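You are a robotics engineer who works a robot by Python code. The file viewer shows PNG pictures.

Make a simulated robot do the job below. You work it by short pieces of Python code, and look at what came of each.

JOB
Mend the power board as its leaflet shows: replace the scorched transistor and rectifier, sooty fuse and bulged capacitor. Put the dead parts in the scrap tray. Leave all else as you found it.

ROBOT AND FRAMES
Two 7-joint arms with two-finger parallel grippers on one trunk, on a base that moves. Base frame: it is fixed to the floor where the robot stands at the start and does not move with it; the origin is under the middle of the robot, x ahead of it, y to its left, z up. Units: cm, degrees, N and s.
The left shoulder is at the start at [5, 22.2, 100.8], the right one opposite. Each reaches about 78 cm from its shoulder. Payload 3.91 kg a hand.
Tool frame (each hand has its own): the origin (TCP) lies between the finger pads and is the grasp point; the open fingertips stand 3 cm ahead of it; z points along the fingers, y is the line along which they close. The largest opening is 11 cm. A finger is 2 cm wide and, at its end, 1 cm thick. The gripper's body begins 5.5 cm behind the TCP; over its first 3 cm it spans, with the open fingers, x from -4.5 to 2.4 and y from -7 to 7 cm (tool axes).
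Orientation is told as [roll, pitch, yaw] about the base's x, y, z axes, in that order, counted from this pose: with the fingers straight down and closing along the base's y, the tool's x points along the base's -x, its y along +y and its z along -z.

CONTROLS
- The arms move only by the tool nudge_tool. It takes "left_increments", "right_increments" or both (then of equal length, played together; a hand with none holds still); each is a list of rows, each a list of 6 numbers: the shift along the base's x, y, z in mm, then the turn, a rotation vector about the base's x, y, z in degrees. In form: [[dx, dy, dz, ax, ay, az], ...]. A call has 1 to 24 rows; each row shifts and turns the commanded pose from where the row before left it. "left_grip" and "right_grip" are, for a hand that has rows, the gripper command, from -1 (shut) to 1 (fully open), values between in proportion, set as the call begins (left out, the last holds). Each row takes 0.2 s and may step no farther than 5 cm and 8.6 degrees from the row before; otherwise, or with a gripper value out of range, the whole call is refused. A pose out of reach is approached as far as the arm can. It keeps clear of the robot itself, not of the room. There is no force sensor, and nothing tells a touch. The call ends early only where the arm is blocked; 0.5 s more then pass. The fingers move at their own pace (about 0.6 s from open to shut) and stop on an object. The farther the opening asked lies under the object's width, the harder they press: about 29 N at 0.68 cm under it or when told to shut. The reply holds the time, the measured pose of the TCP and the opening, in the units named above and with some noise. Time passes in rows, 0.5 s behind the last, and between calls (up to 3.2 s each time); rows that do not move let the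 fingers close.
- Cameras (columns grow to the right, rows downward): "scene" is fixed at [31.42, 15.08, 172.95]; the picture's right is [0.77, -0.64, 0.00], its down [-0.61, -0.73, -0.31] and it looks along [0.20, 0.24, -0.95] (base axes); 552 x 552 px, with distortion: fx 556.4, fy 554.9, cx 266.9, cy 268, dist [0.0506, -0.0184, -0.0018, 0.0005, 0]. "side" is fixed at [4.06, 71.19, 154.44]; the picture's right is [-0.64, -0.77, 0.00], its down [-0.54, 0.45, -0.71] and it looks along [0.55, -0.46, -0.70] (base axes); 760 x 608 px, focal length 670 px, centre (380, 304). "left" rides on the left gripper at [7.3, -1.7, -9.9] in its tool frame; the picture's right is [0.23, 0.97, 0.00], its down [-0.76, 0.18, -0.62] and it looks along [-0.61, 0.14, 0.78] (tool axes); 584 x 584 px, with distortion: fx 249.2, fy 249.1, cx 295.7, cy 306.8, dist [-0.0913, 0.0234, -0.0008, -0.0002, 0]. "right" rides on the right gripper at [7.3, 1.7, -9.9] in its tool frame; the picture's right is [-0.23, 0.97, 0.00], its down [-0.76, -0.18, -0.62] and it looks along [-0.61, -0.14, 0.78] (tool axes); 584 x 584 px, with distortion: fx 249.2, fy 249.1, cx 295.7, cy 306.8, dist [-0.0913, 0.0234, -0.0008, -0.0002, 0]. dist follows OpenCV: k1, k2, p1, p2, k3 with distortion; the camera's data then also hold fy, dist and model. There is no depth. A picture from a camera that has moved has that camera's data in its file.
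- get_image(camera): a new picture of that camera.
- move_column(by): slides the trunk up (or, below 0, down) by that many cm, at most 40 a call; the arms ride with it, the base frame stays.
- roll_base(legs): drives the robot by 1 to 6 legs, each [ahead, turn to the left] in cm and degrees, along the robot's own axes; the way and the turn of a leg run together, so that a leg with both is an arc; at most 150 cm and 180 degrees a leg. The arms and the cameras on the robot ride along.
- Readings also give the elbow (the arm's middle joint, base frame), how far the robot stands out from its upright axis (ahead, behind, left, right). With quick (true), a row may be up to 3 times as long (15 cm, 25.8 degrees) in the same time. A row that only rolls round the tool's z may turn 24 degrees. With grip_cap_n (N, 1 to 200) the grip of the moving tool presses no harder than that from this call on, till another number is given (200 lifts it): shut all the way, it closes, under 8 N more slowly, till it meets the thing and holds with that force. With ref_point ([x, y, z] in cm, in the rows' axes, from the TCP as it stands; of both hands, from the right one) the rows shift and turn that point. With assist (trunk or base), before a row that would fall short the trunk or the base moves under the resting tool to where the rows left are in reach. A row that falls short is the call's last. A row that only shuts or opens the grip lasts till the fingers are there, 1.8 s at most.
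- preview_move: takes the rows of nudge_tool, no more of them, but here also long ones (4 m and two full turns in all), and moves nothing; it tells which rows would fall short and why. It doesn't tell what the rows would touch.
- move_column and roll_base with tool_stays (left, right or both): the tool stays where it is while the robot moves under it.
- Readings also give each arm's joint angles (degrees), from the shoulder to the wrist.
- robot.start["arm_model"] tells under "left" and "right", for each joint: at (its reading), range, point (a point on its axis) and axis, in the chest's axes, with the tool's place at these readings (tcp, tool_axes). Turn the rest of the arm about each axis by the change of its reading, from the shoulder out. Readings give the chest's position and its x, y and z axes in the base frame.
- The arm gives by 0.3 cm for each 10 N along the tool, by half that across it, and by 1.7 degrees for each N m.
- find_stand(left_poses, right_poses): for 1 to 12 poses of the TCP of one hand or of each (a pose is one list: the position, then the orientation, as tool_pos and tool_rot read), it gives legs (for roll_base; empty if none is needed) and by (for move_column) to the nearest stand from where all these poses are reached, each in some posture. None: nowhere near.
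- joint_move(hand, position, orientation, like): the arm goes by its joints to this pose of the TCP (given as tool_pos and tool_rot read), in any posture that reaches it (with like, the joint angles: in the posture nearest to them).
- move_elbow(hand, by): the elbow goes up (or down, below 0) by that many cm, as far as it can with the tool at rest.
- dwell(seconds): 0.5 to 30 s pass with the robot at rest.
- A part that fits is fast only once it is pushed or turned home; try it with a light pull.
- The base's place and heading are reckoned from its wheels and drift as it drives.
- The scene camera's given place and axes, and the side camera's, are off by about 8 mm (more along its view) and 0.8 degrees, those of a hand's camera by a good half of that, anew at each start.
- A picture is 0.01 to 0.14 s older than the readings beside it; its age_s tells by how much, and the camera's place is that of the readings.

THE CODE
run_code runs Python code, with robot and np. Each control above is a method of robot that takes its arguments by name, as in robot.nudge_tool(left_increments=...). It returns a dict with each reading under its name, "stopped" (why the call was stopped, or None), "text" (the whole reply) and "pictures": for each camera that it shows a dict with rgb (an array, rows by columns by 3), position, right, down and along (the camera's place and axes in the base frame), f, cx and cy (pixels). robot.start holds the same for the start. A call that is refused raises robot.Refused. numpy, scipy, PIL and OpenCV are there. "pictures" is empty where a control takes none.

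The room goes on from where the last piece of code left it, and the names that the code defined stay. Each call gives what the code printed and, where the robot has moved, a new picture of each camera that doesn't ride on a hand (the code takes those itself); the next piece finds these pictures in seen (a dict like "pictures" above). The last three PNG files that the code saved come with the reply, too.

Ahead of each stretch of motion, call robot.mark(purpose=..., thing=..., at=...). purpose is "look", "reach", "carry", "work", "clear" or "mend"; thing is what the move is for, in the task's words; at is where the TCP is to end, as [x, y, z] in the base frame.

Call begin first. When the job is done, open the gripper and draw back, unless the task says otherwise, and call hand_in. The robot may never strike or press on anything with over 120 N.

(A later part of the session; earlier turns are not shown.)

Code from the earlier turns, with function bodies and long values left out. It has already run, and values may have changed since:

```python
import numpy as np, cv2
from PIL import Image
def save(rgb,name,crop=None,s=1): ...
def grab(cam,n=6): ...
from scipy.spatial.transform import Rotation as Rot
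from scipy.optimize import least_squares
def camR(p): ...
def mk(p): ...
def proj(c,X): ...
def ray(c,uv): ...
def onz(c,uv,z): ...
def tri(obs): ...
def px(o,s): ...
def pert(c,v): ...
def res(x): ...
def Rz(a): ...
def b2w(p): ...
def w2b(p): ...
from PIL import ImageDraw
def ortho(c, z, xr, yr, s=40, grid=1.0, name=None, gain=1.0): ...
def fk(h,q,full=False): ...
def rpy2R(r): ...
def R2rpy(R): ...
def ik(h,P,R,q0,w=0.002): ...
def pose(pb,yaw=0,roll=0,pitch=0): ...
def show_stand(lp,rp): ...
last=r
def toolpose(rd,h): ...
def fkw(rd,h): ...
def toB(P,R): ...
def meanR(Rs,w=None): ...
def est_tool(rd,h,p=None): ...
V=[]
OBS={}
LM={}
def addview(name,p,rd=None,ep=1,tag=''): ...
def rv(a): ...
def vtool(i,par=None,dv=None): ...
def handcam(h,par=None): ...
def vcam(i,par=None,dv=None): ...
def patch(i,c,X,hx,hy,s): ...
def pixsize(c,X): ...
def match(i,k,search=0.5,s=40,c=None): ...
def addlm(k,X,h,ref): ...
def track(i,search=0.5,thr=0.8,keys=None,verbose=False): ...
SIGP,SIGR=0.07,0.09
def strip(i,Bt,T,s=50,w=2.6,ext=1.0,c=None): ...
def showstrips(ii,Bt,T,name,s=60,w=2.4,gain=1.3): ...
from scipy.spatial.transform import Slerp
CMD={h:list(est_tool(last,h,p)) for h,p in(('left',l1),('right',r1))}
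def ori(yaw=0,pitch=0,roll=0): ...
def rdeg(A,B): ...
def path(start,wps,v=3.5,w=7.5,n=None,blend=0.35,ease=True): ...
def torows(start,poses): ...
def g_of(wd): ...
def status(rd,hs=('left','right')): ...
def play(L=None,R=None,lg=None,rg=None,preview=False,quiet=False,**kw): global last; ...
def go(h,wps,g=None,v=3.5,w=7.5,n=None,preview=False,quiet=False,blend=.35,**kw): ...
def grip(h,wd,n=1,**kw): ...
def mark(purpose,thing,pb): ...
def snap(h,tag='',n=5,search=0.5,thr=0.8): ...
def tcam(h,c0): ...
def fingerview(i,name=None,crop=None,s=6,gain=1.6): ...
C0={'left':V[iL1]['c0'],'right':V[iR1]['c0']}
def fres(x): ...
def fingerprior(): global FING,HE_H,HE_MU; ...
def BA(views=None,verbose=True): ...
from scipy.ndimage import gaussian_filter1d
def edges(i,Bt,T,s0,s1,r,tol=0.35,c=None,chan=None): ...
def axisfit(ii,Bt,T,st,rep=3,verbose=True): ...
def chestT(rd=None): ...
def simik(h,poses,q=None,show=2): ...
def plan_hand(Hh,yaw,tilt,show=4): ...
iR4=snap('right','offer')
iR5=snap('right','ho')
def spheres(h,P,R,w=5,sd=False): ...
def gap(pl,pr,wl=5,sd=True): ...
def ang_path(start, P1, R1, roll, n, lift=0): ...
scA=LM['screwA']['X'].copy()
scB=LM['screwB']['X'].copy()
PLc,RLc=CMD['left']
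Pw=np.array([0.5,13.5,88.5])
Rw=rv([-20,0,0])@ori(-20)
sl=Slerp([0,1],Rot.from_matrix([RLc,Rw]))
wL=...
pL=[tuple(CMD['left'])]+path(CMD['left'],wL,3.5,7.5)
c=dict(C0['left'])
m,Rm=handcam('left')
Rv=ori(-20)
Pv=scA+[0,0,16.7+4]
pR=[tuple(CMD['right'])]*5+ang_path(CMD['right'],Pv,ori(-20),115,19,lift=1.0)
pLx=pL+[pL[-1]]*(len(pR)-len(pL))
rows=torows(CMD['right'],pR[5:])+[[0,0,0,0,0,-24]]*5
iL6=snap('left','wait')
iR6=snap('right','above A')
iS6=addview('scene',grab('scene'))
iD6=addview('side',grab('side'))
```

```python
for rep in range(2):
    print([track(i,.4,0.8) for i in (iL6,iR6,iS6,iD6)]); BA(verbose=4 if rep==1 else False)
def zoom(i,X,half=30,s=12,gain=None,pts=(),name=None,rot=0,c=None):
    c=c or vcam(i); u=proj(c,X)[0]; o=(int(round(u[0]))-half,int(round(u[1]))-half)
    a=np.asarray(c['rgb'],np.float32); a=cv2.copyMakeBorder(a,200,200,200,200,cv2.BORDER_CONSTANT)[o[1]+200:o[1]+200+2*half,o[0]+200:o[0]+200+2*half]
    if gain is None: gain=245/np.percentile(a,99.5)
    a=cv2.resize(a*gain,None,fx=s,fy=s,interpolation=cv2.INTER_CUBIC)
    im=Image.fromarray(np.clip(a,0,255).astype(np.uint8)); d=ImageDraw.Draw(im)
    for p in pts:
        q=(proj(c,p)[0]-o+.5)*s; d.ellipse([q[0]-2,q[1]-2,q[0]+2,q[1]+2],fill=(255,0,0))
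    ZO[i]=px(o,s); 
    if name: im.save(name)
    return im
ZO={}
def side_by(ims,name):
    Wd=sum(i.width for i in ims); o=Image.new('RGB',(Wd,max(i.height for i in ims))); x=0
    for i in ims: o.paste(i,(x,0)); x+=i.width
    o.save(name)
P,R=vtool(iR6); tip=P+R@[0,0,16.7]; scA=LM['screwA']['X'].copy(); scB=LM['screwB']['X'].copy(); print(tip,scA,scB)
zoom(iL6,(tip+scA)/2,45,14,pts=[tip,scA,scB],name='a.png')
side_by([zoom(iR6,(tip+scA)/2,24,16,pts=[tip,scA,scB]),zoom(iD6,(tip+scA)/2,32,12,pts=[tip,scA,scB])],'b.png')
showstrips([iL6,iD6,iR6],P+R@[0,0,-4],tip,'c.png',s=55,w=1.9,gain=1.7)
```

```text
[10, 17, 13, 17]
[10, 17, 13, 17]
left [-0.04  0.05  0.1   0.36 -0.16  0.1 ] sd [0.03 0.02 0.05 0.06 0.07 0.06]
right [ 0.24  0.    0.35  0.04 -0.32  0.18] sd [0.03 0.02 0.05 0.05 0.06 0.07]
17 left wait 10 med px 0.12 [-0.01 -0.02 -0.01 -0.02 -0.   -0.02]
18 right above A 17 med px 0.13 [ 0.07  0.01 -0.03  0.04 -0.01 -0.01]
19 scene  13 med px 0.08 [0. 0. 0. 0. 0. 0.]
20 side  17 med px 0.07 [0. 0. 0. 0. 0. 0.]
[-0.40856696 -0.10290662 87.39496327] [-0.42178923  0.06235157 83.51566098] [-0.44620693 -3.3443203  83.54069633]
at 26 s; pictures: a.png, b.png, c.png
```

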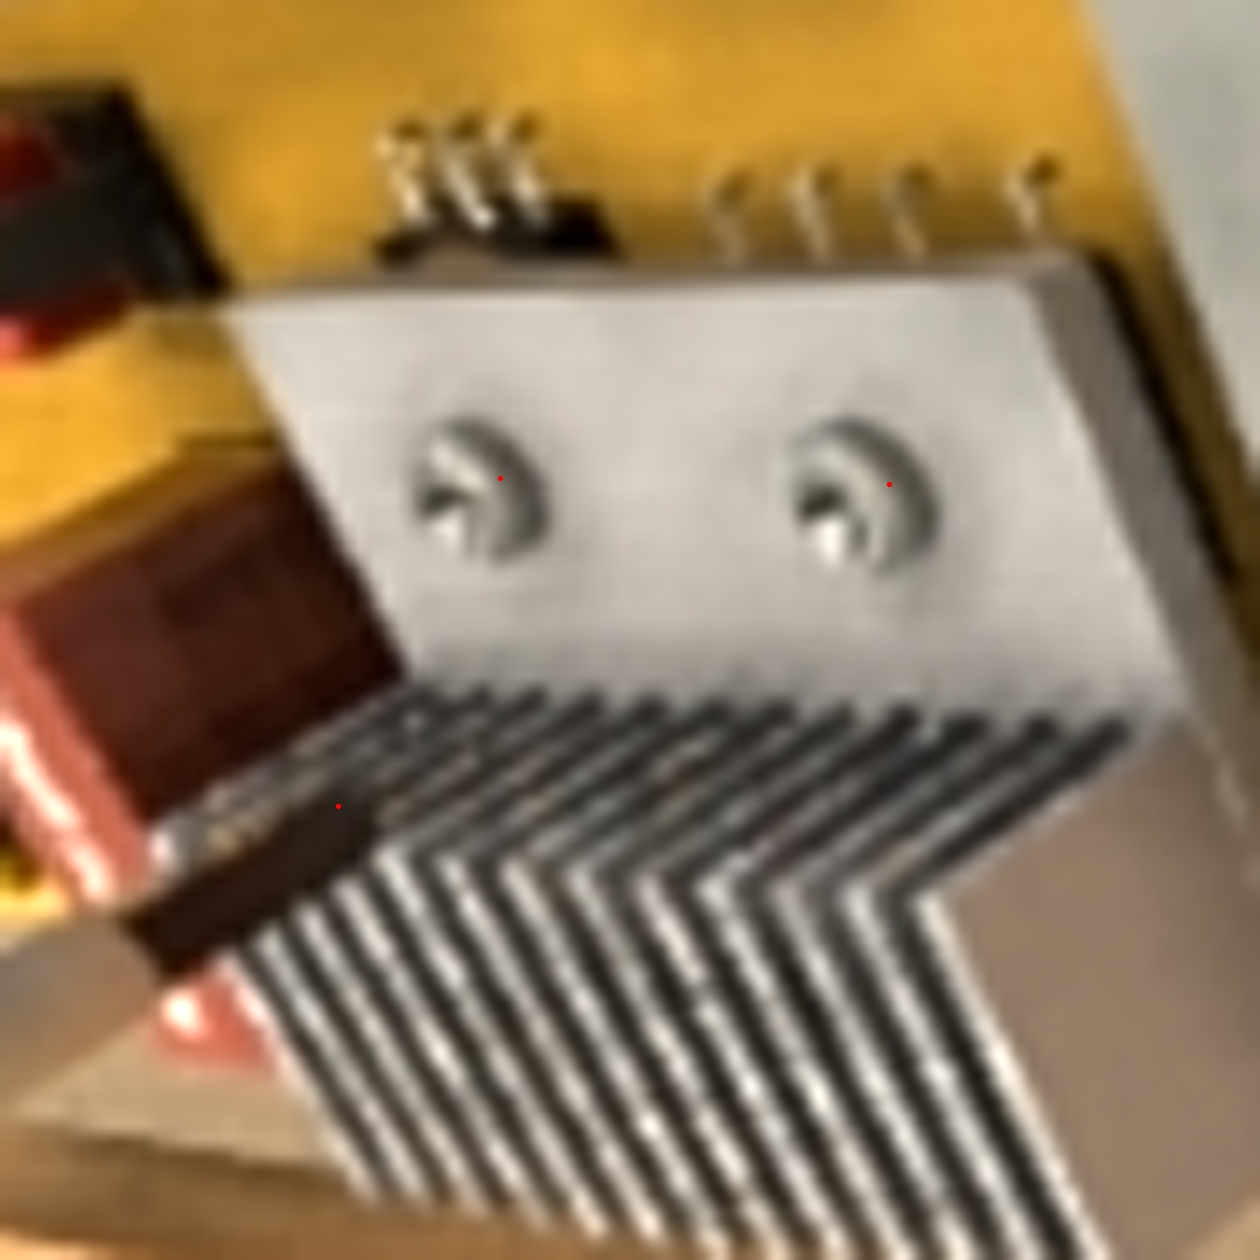

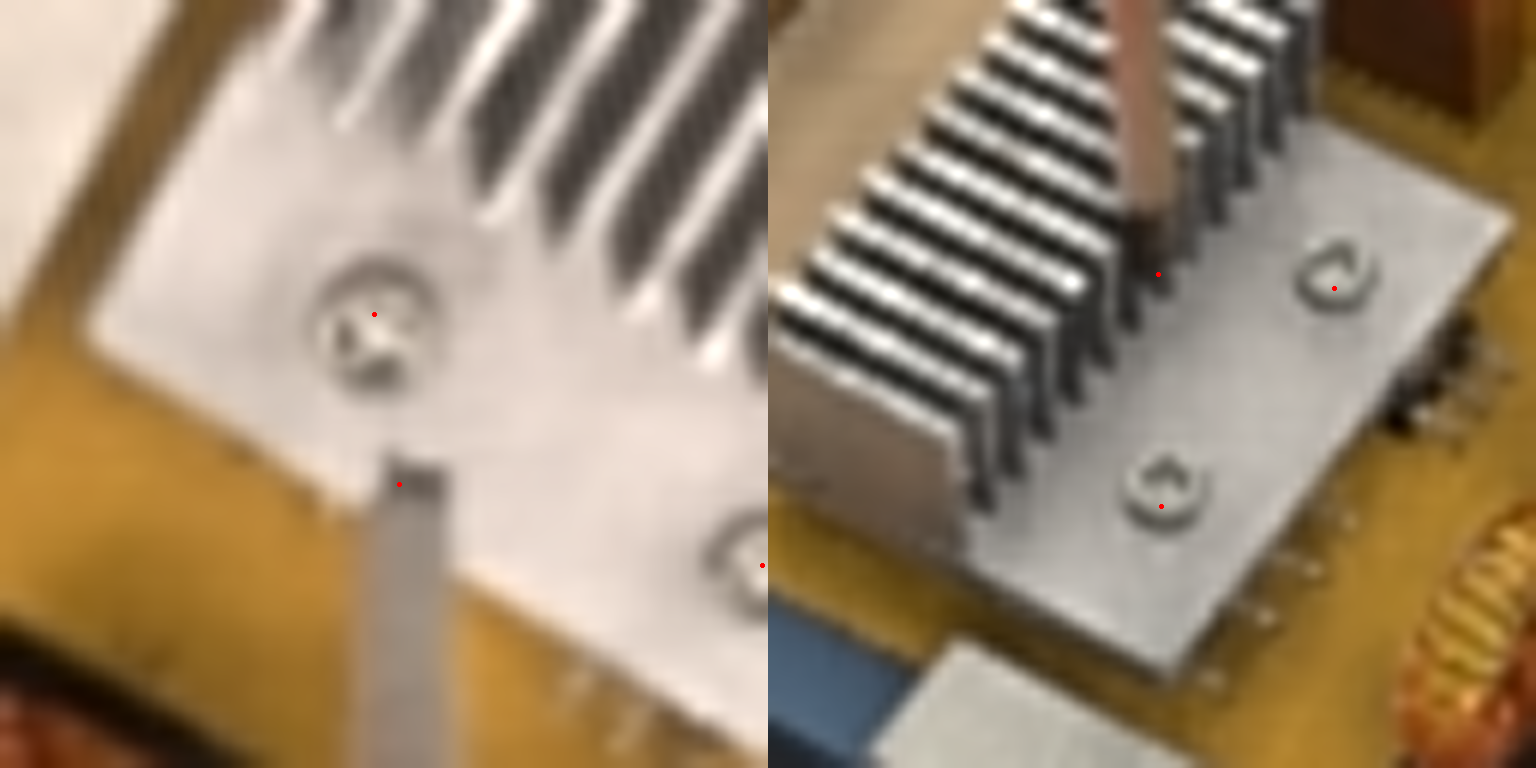

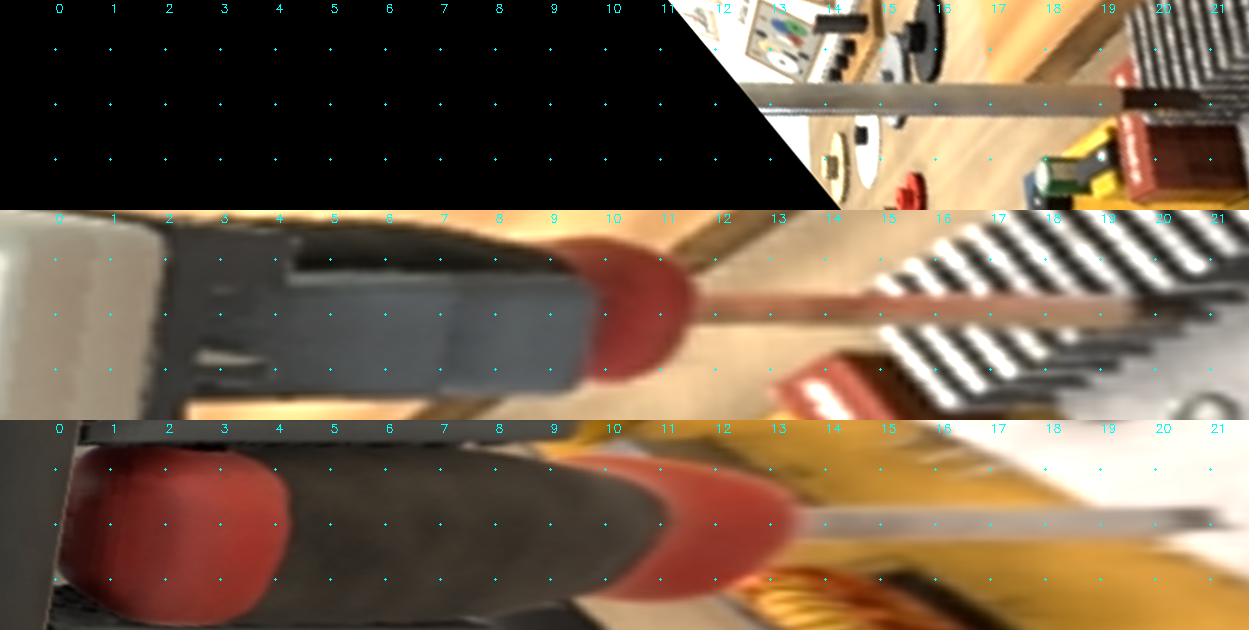

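```python
b2,t2=axisfit([iL6,iD6,iR6],P+R@[0,0,-4],tip,{iL6:[(13,14.5,.3),(16,17.5,.3),(18,19,.3)],iD6:[(9.6,10.2,1.3),(12,14.5,.3),(15.5,18.5,.3)],iR6:[(2,4,1.65),(5,6.5,1.6),(14,17,.3),(18,19.8,.3)]})
print('in right',R.T@(b2-P),R.T@(t2-P),t2)
for nm,uv in(('A',[(835,510),(372,335),(397,480)]),):
    X,r=tri([(vcam(i),ZO[i](*q)) for i,q in zip((iL6,iR6,iD6),uv)]); print(nm,X,r)
def orthoB(i,X,hx,hy,s=100,gain=None,grid=0.5,z=None,c=None,marks=()):
    c=c or vcam(i); z=X[2] if z is None else z
    xs=X[0]+hx-(np.arange(int(2*hx*s))+.5)/s; ys=X[1]+hy-(np.arange(int(2*hy*s))+.5)/s
    Xg,Yg=np.meshgrid(xs,ys,indexing='ij'); uv=proj(c,np.stack([Xg.ravel(),Yg.ravel(),np.full(Xg.size,z)],1)).reshape(*Xg.shape,2).astype(np.float32)
    a=cv2.remap(np.asarray(c['rgb'],np.float32),uv[...,0],uv[...,1],cv2.INTER_CUBIC)
    a=a*(245/max(np.percentile(a,99.5),1) if gain is None else gain); im=Image.fromarray(np.clip(a,0,255).astype(np.uint8)); d=ImageDraw.Draw(im)
    if grid:
        gx=np.arange(np.ceil((X[0]-hx)/grid),(X[0]+hx)/grid)*grid; gy=np.arange(np.ceil((X[1]-hy)/grid),(X[1]+hy)/grid)*grid
        for x in gx:
            d.text((2,(X[0]+hx-x)*s-5),'%g'%round(x,2),fill=(0,255,255))
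            for y in gy:
                u,v=(X[1]+hy-y)*s,(X[0]+hx-x)*s; d.ellipse([u-1,v-1,u+1,v+1],fill=(0,255,255))
        for y in gy: d.text(((X[1]+hy-y)*s-5,2),'%g'%round(y,2),fill=(0,255,255))
    for m in marks:
        u,v=(X[1]+hy-m[1])*s,(X[0]+hx-m[0])*s; d.ellipse([u-2,v-2,u+2,v+2],fill=(255,0,0))
    d.text((20,15),str(i),fill=(255,0,255)); return im
def grid_of(ims,cols,name):
    w,h=max(i.width for i in ims),max(i.height for i in ims); o=Image.new('RGB',(w*cols,h*int(np.ceil(len(ims)/cols))))
    for n,i in enumerate(ims): o.paste(i,(n%cols*w,n//cols*h))
    o.save(name)
grid_of([orthoB(i,X,.75,.75,200,z=83.75) for X in(scA,scB) for i in(iR5,iR4,iR6,iL6,iS6)],5,'a.png')
```

```text
[((17, 13, np.float64(0.3)), -0.02), ((17, 16, np.float64(0.3)), -0.02), ((17, 18, np.float64(0.29)), -0.01), ((20, 9.6, np.float64(1.31)), 0.01), ((20, 12, np.float64(0.28)), -0.0), ((20, 15.5, np.float64(0.24)), 0.04), ((18, 2, np.float64(1.67)), -0.01), ((18, 5, np.float64(1.67)), 0.03), ((18, 14, np.float64(0.33)), -0.03), ((18, 18, np.float64(0.28)), 0.03)]
in right [ 0.20440073 -0.19330692 -3.99992479] [ 0.01889344  0.09545164 16.69979023] [-0.32783201 -0.15721646 87.39553804]
A [-0.45407699  0.05205932 83.94605571] [array([-0.1,  0. ]), array([0.1, 0. ]), array([-0.1,  0.3])]
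at 26 s; pictures: a.png
```

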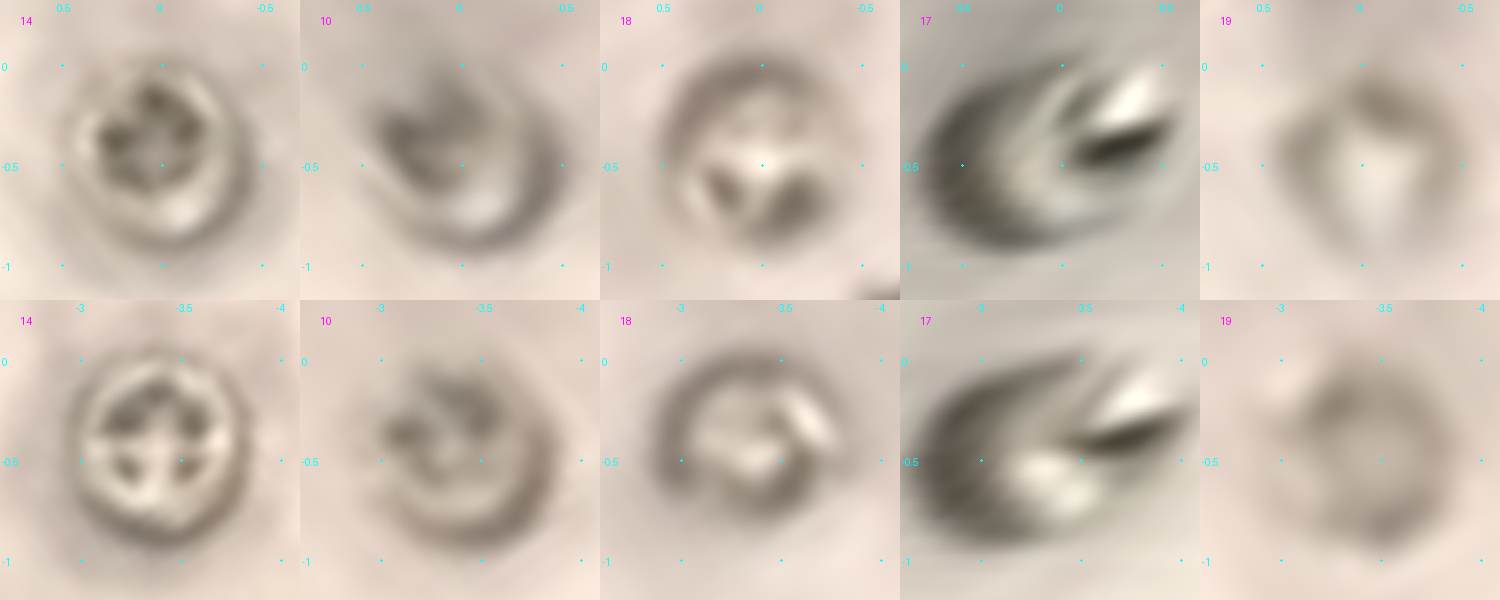

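```python
def posefit(i):
    ks=[k for k in LM if (i,k) in OBS]
    if V[i]['cam'] not in('left','right') or not ks: return 0
    X=np.array([LM[k]['X'] for k in ks]); UV=np.array([OBS[(i,k)][0] for k in ks]); SG=np.array([[OBS[(i,k)][1]] for k in ks])
    s=least_squares(lambda d:np.r_[((proj(vcam(i,None,d),X)-UV)/SG).ravel(),d[:3]/SIGP,d[3:]/SIGR],V[i]['dv'],loss='cauchy',f_scale=2)
    V[i]['dv']=s.x; return np.median(np.linalg.norm(proj(vcam(i),X)-UV,axis=1))
def snap(h,tag='',n=4,search=0.4,thr=0.8,quiet=False):
    i=addview(h,grab(h,n),last,1,tag); track(i,search,thr); posefit(i); k=track(i,.25,thr); e=posefit(i)
    if not quiet: print('view',i,h,tag,'marks',k,'px',round(float(e),2),V[i]['dv'].round(2))
    return i
for k in('screwA','screwB'): LM[k]['on']=False
SDT=np.array([0.02,0.10,16.62]); SDB=np.array([.2,-.19,-4.08])
def measure_tip(tag='',side=True,quiet=False):
    global iLt,iRt,iDt
    iLt=snap('left',tag,quiet=True); iRt=snap('right',tag,quiet=True); P,R=vtool(iRt); b,t=P+R@SDB,P+R@SDT
    st={iLt:[(15.5,17,.3),(17.5,19,.3)],iRt:[(2,4,1.65),(5,6.5,1.6),(14,17,.3),(17.5,19.3,.3)]}; ii=[iLt,iRt]
    iDt=addview('side',grab('side',4),tag=tag)
    if side: st[iDt]=[(12,14.5,.3),(15.5,18.5,.3)]; ii.append(iDt)
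    b,t=axisfit(ii,b,t,st,verbose=False)
    im,ss,ww,n=strip(iLt,b,t,50,.15); g=gaussian_filter1d(im.mean((0,2)),2.5,order=1); k=np.where(np.abs(ss-19.45)<.5)[0]; j=k[g[k].argmin()]
    a=(t-b)/np.linalg.norm(t-b); d=b+a*ss[j]-vcam(iLt)['C']; d/=np.linalg.norm(d); el=np.arcsin(d@a)
    sb=ss[j]-.28*np.tan(el); t2=b+a*(sb+1.37)
    if not quiet: print(tag,'tip',t2.round(3),'in tool',(R.T@(t2-P)).round(2),'butt',(R.T@(b-P)).round(2),'tcp-cmd',(P-CMD['right'][0]).round(2),'cmd tip z',round(float((CMD['right'][0]+CMD['right'][1]@SDT)[2]),2))
    return t2
tipm=measure_tip('start')
SA=np.array([-.44,.06,83.9]); SB=np.array([-.45,-3.35,83.9])
def yaw_of(R): return float(np.degrees(np.arctan2(-R[1,0],-R[0,0])))
YAW=-135.
def tip_rows(dtip,dyaw,n=None,w=8.0,v=2.0):
    P,R=CMD['right']; n=n or max(1,int(np.ceil(max(abs(dyaw)/w,np.linalg.norm(dtip)/v)))); t0=P+R@SDT; out=[]
    for k in range(1,n+1):
        Rk=Rz(dyaw*k/n)@R; out.append((t0+np.asarray(dtip)*k/n-Rk@SDT,Rk))
    return out
mark('reach','heat sink screw',SA+[0,0,16.4])
play(R=tip_rows(SA+[0,0,.4]-tipm,-45,n=6)); YAW=-180.
tipm=measure_tip('near A')
def tipview(name='a.png',X=None,half=22,s=16):
    X=tipm if X is None else X
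    side_by([zoom(iLt,X,half+6,int(s*.85),pts=[tipm]),zoom(iRt,X,half-6,int(s*1.2),pts=[tipm])],name)
tipview(); zoom(iDt,tipm,25,14,name='b.png')
```

```text
start tip [-0.338 -0.149 87.424] in tool [ 0.02  0.08 16.67] butt [ 0.21 -0.16 -4.08] tcp-cmd [-0.06 -0.13 -0.1 ] cmd tip z 87.57
right B [ -0.47   0.23 100.99] err [-0.05 -0.09 -0.08] [ 0.2 -0.  -0.1] w 2.9 q [98.2, -9.8, -83.4, 69.7, -84.3, 97.5, 92.8] elb [ -1. -28. 116.]
t 27.4 chest [16.41, 9.87, 111.64] stopped None
near A tip [-0.413  0.157 84.35 ] in tool [ 0.02  0.07 16.65] butt [ 0.1  -0.18 -4.08] tcp-cmd [-0.02 -0.16 -0.07] cmd tip z 84.45
at 27 s; pictures: scene, side, a.png, b.png
```

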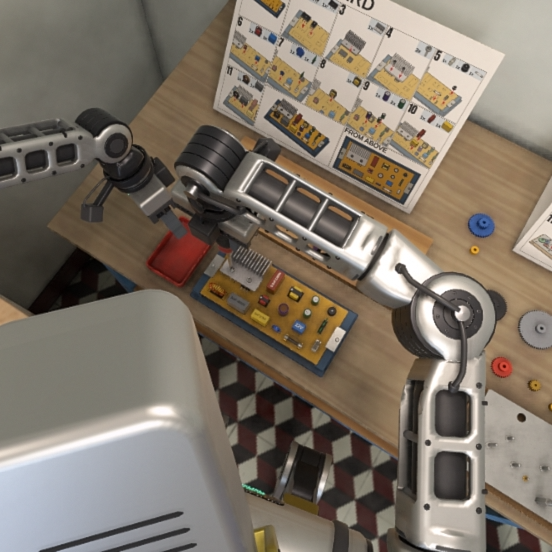

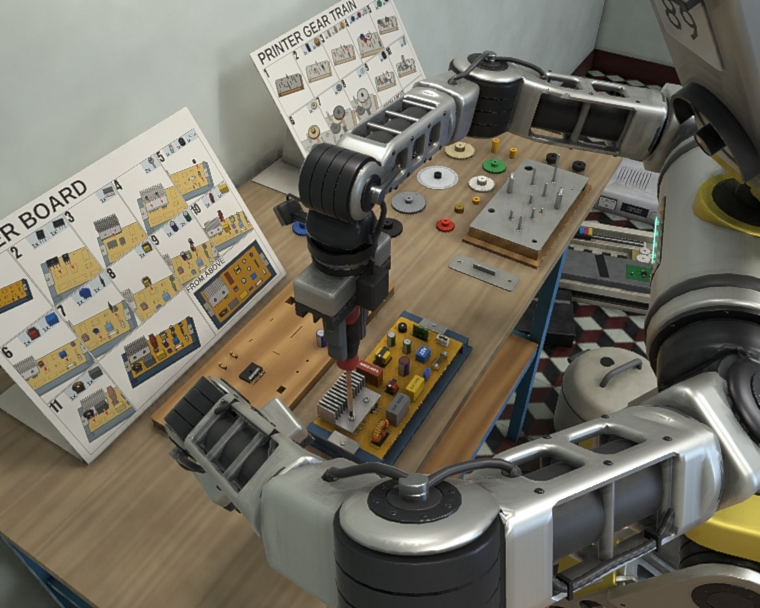

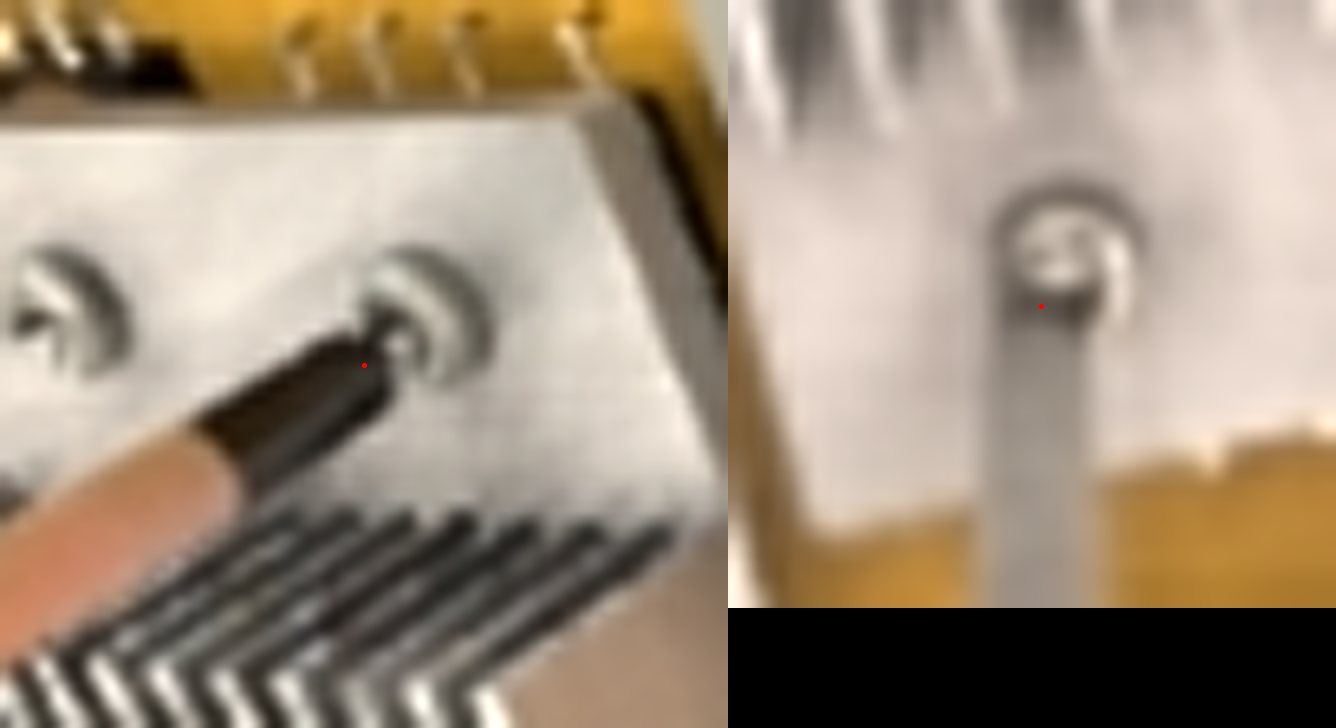

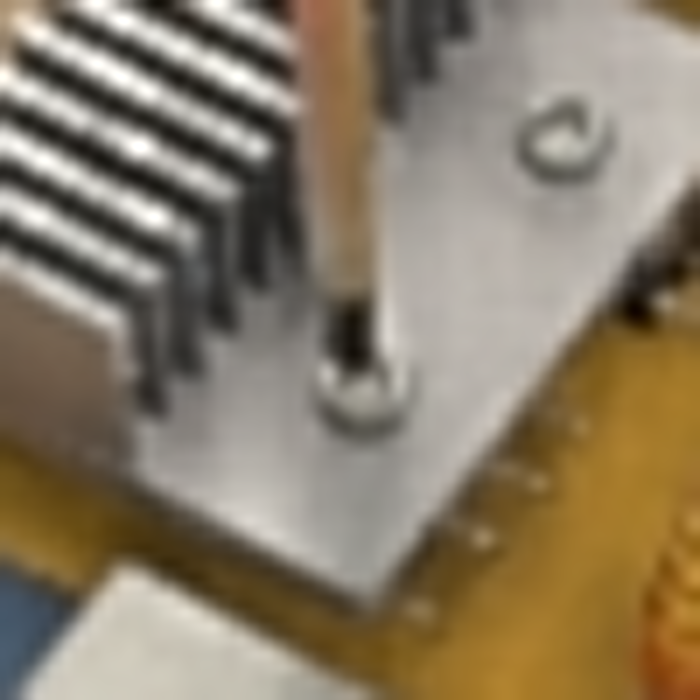

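```python
mark('work','heat sink screw',SA+[0,0,16.4])
P,R=CMD['right']; d=np.r_[SA[:2]-tipm[:2],0]
play(R=[(P+d+[0,0,-.15],R),(P+d+[0,0,-.45],R),(P+d+[0,0,-.75],R)])
tipm=measure_tip('seat A'); tipview()
```

```text
right B [ -0.6    0.14 100.62] err [-0.15 -0.08  0.3 ] [ 0.  -0.2 -0.1] w 2.9 q [97.8, -9.7, -83.8, 70.0, -84.6, 97.2, 92.9] elb [ -1. -28. 116.]
t 28.2 chest [16.5, 9.78, 111.57] stopped None
seat A tip [-0.444  0.012 83.944] in tool [ 0.02  0.06 16.66] butt [ 0.04 -0.2  -4.08] tcp-cmd [-0.06 -0.16  0.28] cmd tip z 83.7
at 28 s; pictures: scene, side, a.png
```

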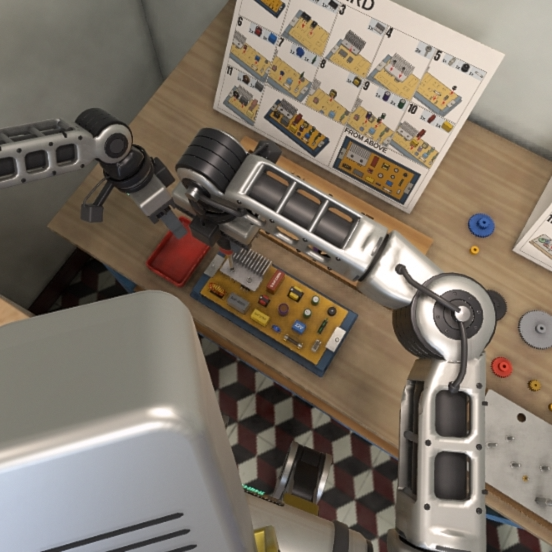

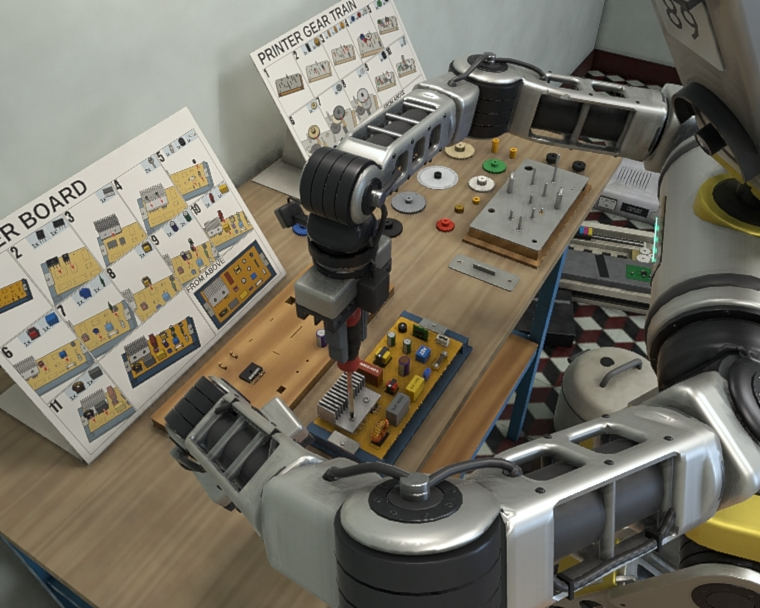

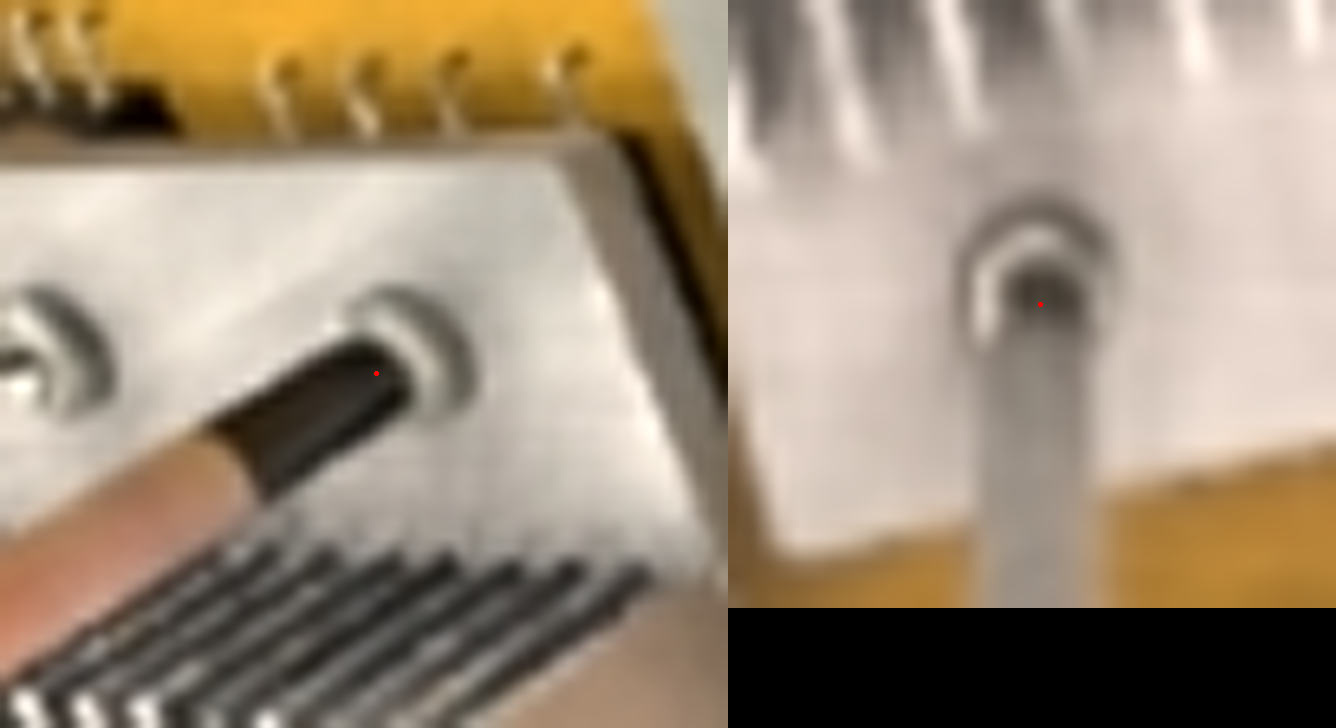

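```python
SDT=np.array([0.02,0.07,16.66])
try:
    play(R=tip_rows([0,0,.05],90,n=6))
except robot.Refused as e:
    print('refused',e); play(R=tip_rows([0,0,.05],90))
YAW+=90
tipm=measure_tip('turn 90'); tipview()
```

```text
right B [ -0.5   -0.04 100.61] err [-0.   -0.18  0.24] [ 0.  -0.  -0.3] w 2.9 q [96.8, -9.5, -82.5, 70.3, -85.7, 98.2, 3.2] elb [ -1. -29. 115.]
t 29.9 chest [16.5, 9.78, 111.56] stopped None
turn 90 tip [-0.433  0.016 83.949] in tool [ 0.03  0.07 16.68] butt [ 0.16 -0.17 -4.08] tcp-cmd [-0.01 -0.12  0.26] cmd tip z 83.71
at 30 s; pictures: scene, side, a.png
```

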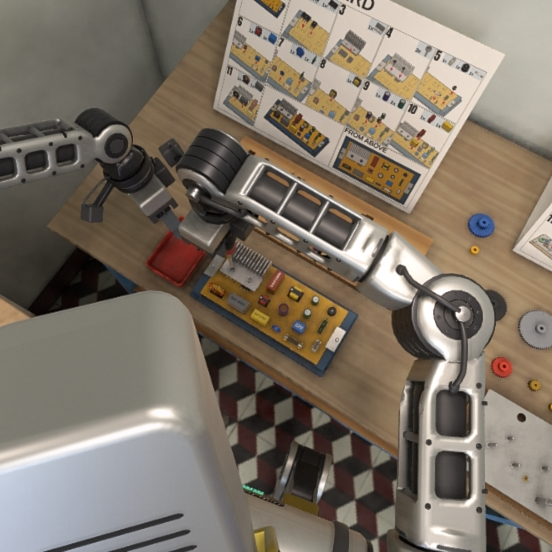

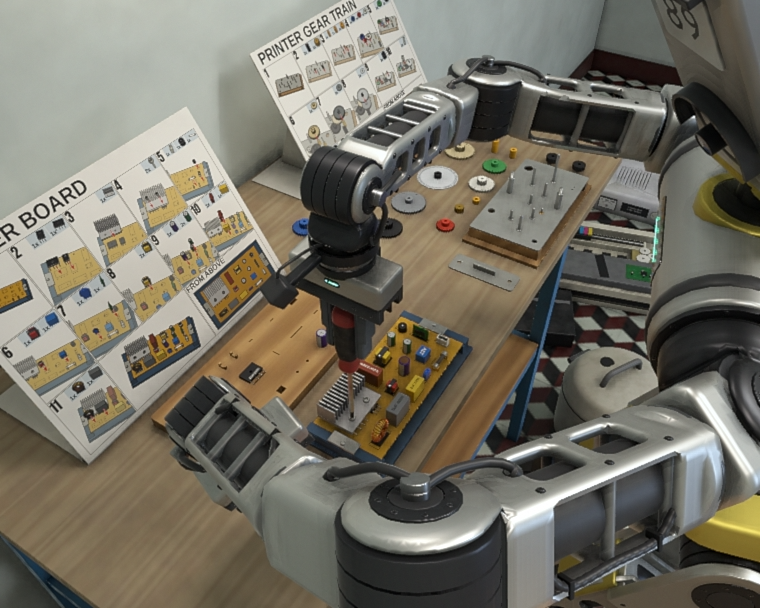

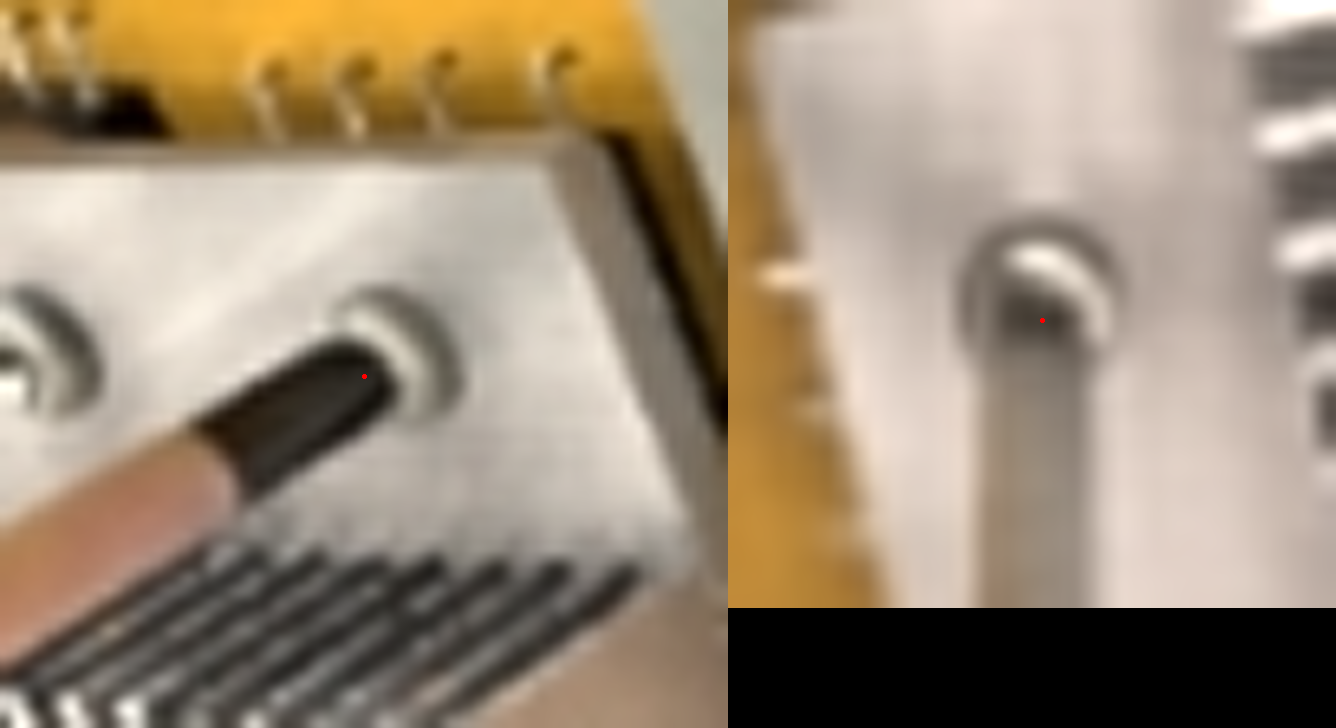

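```python
iA0=iLt
play(R=tip_rows([0,0,.05],170,n=9)); YAW+=170
tipm=measure_tip('turn 260'); 
side_by([zoom(i,SA+[0,-1,0],26,14) for i in(iL6,iLt)],'a.png')
```

```text
right B [ -0.47  -0.02 100.64] err [-0.11 -0.19  0.23] [ 0.2 -0.6 -0.1] w 2.9 q [95.9, -9.6, -81.2, 70.7, -87.6, 99.2, -166.6] elb [ -1. -28. 115.]
t 32.1 chest [16.51, 9.8, 111.55] stopped None
turn 260 tip [-0.401 -0.042 83.962] in tool [ 0.07 -0.01 16.69] butt [ 0.26 -0.11 -4.08] tcp-cmd [-0.2  -0.2   0.23] cmd tip z 83.76
at 32 s; pictures: scene, side, a.png
```

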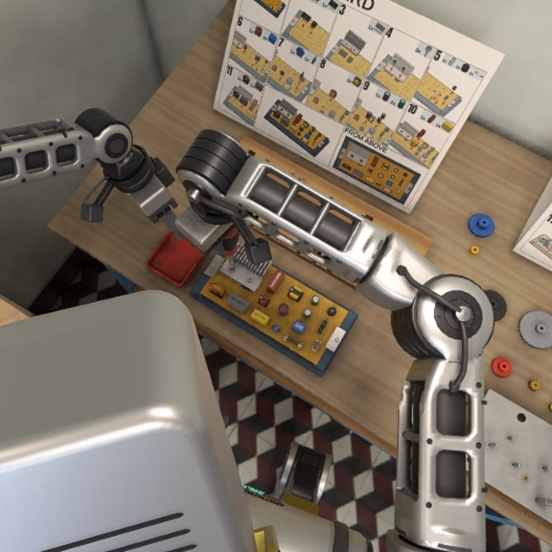

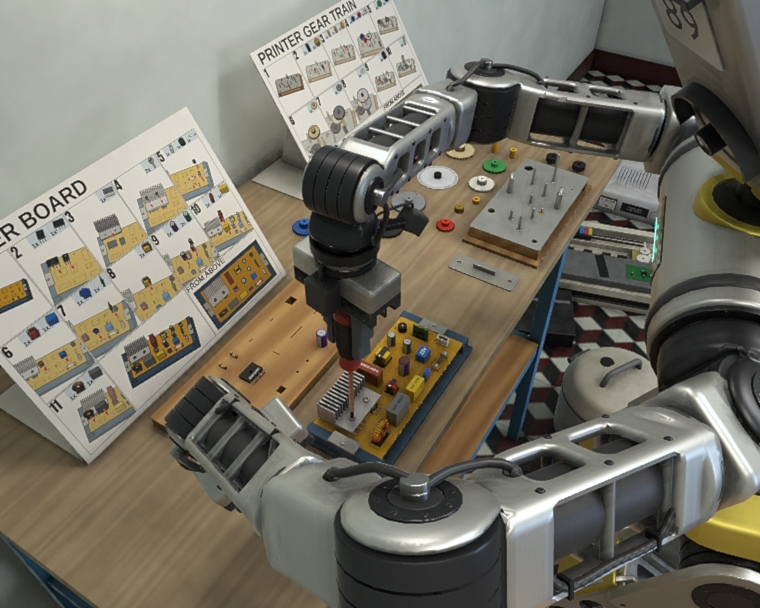

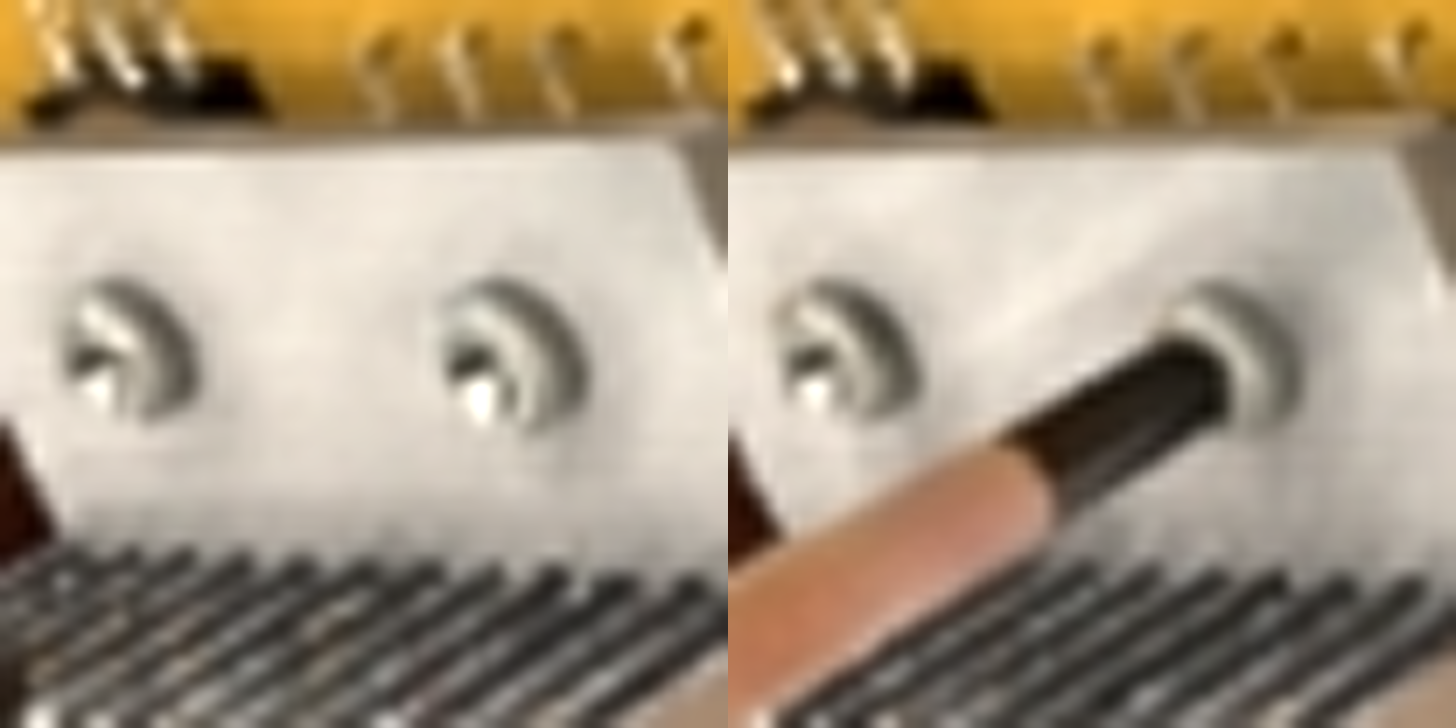

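```python
def cmdtip(): return CMD['right'][0]+CMD['right'][1]@SDT
def seq(start,steps):
    P,R=start; t=P+R@SDT; out=[]
    for d,a in steps:
        t=t+np.asarray(d,float); R=Rz(a)@R; out.append((t-R@SDT,R))
    return out
def turnsteps(total,dz=0,w=23.9):
    n=int(np.ceil(abs(total)/w+.5)); wt=np.ones(n); 
    if n>=3: wt[0]=wt[-1]=.75
    wt/=wt.sum(); return [([0,0,dz*k],total*k) for k in wt]
def stroke(sg,rise,lift=.7,amt=270,dxy=(0,0),back=None):
    global YAW
    back=amt if back is None else back
    st=[([0,0,lift*.6],0),([0,0,lift*.4],0)]+turnsteps(-sg*back)+[([dxy[0],dxy[1],-lift*.55],0),([0,0,-lift*.45],0)]
    play(R=seq(CMD['right'],st),quiet=True); play(R=seq(CMD['right'],turnsteps(sg*amt,rise)),quiet=True); YAW+=sg*(amt-back)
def headh(i,S_,name=None):
    im,ss,ww,n=strip(i,S_+[0,0,2.2],S_+[0,0,-.6],150,.8,ext=0); return np.clip(im*245/np.percentile(im,99.5),0,255).astype(np.uint8).transpose(1,0,2)
HS=[iL6,iA0,iLt]
print(cmdtip())
for k in range(2):
    stroke(+1,.08); tipm=measure_tip('stroke'); HS.append(iLt)
status(last,['right'])
def headrow(ii,S_,name='a.png'):
    im=np.hstack([headh(i,S_) for i in ii]).copy()
    for z in np.arange(-.4,2.2,.2):
        v=int((2.2-z)*150); im[v,::6]=(0,255,255); cv2.putText(im,'%.1f'%(S_[2]+z),(0,v-2),0,.35,(255,0,0))
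    Image.fromarray(im).save(name)
headrow(HS,SA)
```

```text
[-0.43148384  0.15607139 83.75798338]
stroke tip [-0.385 -0.013 84.019] in tool [ 0.04 -0.02 16.67] butt [ 0.37 -0.09 -4.08] tcp-cmd [-0.13 -0.08  0.19] cmd tip z 83.84
stroke tip [-0.377 -0.049 83.938] in tool [ 0.08 -0.05 16.73] butt [ 0.3  -0.1  -4.08] tcp-cmd [-0.11 -0.1   0.09] cmd tip z 83.92
right B [ -0.38   0.14 100.68] err [-0.02 -0.03  0.1 ] [-0.1 -0.2  0.2] w 2.9 q [96.1, -9.8, -82.0, 70.0, -86.9, 98.7, -167.4] elb [ -1. -28. 115.]
t 45.0 chest [16.47, 9.92, 111.9] stopped None
at 45 s; pictures: scene, side, a.png
```

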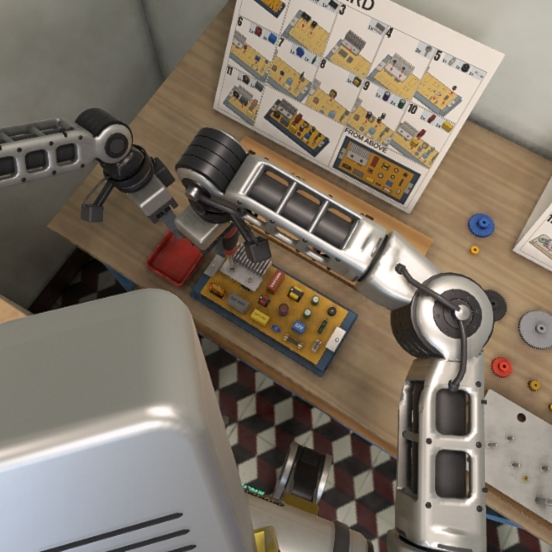

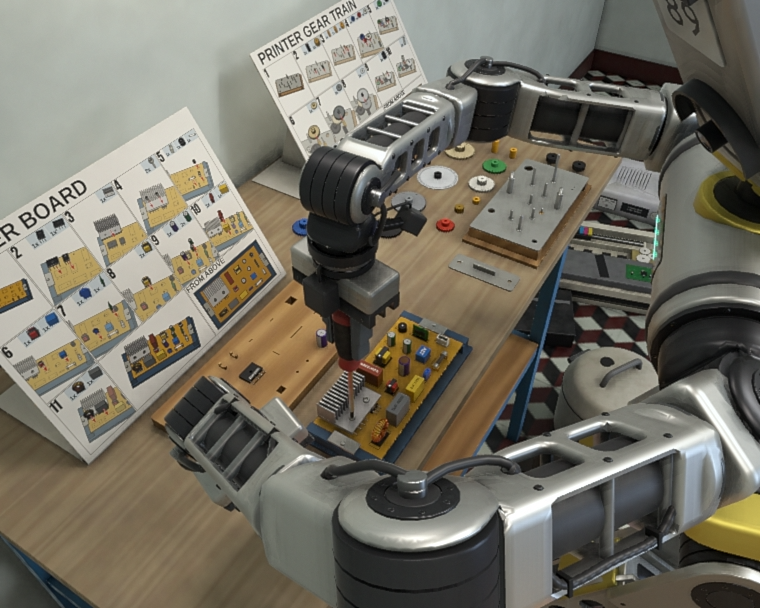

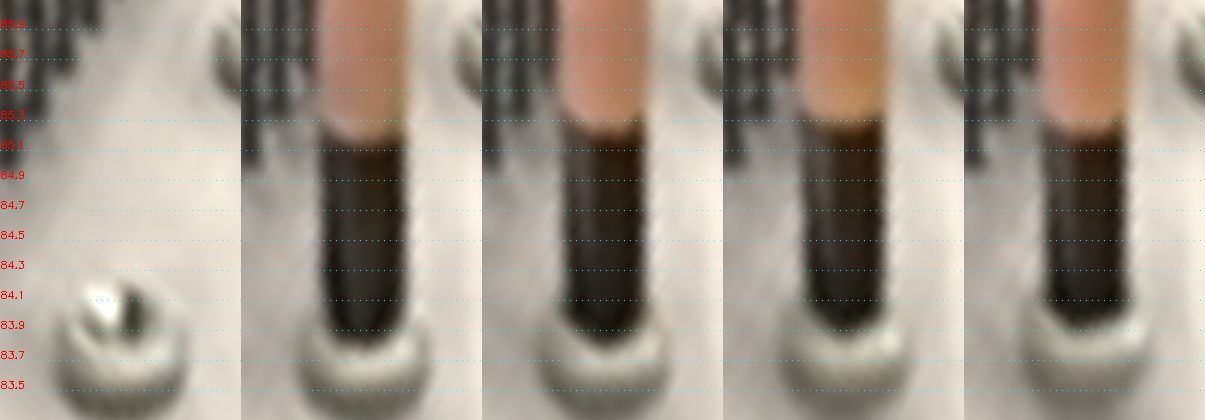

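```python
def rim(i,S_,zmax=2.0):
    im,ss,ww,n=strip(i,S_+[0,0,2.2],S_+[0,0,-.6],150,.12,ext=0); pr=im.mean((0,2)); g=gaussian_filter1d(pr,4,order=1)
    dark=np.where(pr<pr.min()+.25*(pr.max()-pr.min()))[0]; k=np.arange(dark[0]+60,min(dark[0]+260,len(g))); j=k[g[k].argmax()]
    return round(float(S_[2]+2.2-ss[j]),3)
print([rim(i,SA) for i in HS[1:]])
def stroke(sg,rise,lift=.7,amt=270,d=(0,0,0),back=None):
    global YAW
    back=amt if back is None else back
    st=[([0,0,lift*.6],0),([0,0,lift*.4],0)]+turnsteps(-sg*back)+[([d[0],d[1],-lift*.55],0),([0,0,-lift*.45+d[2]],0)]
    play(R=seq(CMD['right'],st),quiet=True); play(R=seq(CMD['right'],turnsteps(sg*amt,rise)),quiet=True); YAW+=sg*(amt-back)
prev=rim(iLt,SA)
for k in range(3):
    stroke(+1,.052,d=(0,0,-.08 if k==0 else 0)); tipm=measure_tip('stroke'); HS.append(iLt); now=rim(iLt,SA); print('rim',now)
    if now-prev<.02: break
    prev=now
headrow(HS[-5:],SA)
```

```text
[83.787, 83.8, 83.873, 83.907]
stroke tip [-0.482  0.207 84.129] in tool [-0.15  0.1  16.57] butt [ 0.48 -0.12 -4.08] tcp-cmd [-0.18 -0.17  0.15] cmd tip z 83.89
rim 83.947
stroke tip [-0.392 -0.04  84.052] in tool [ 0.08 -0.04 16.71] butt [ 0.23 -0.11 -4.08] tcp-cmd [-0.15 -0.12  0.16] cmd tip z 83.94
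rim 84.013
stroke tip [-0.391 -0.035 84.103] in tool [ 0.08 -0.04 16.71] butt [ 0.33 -0.1  -4.08] tcp-cmd [-0.14 -0.13  0.16] cmd tip z 83.99
rim 84.053
at 64 s; pictures: scene, side, a.png
```

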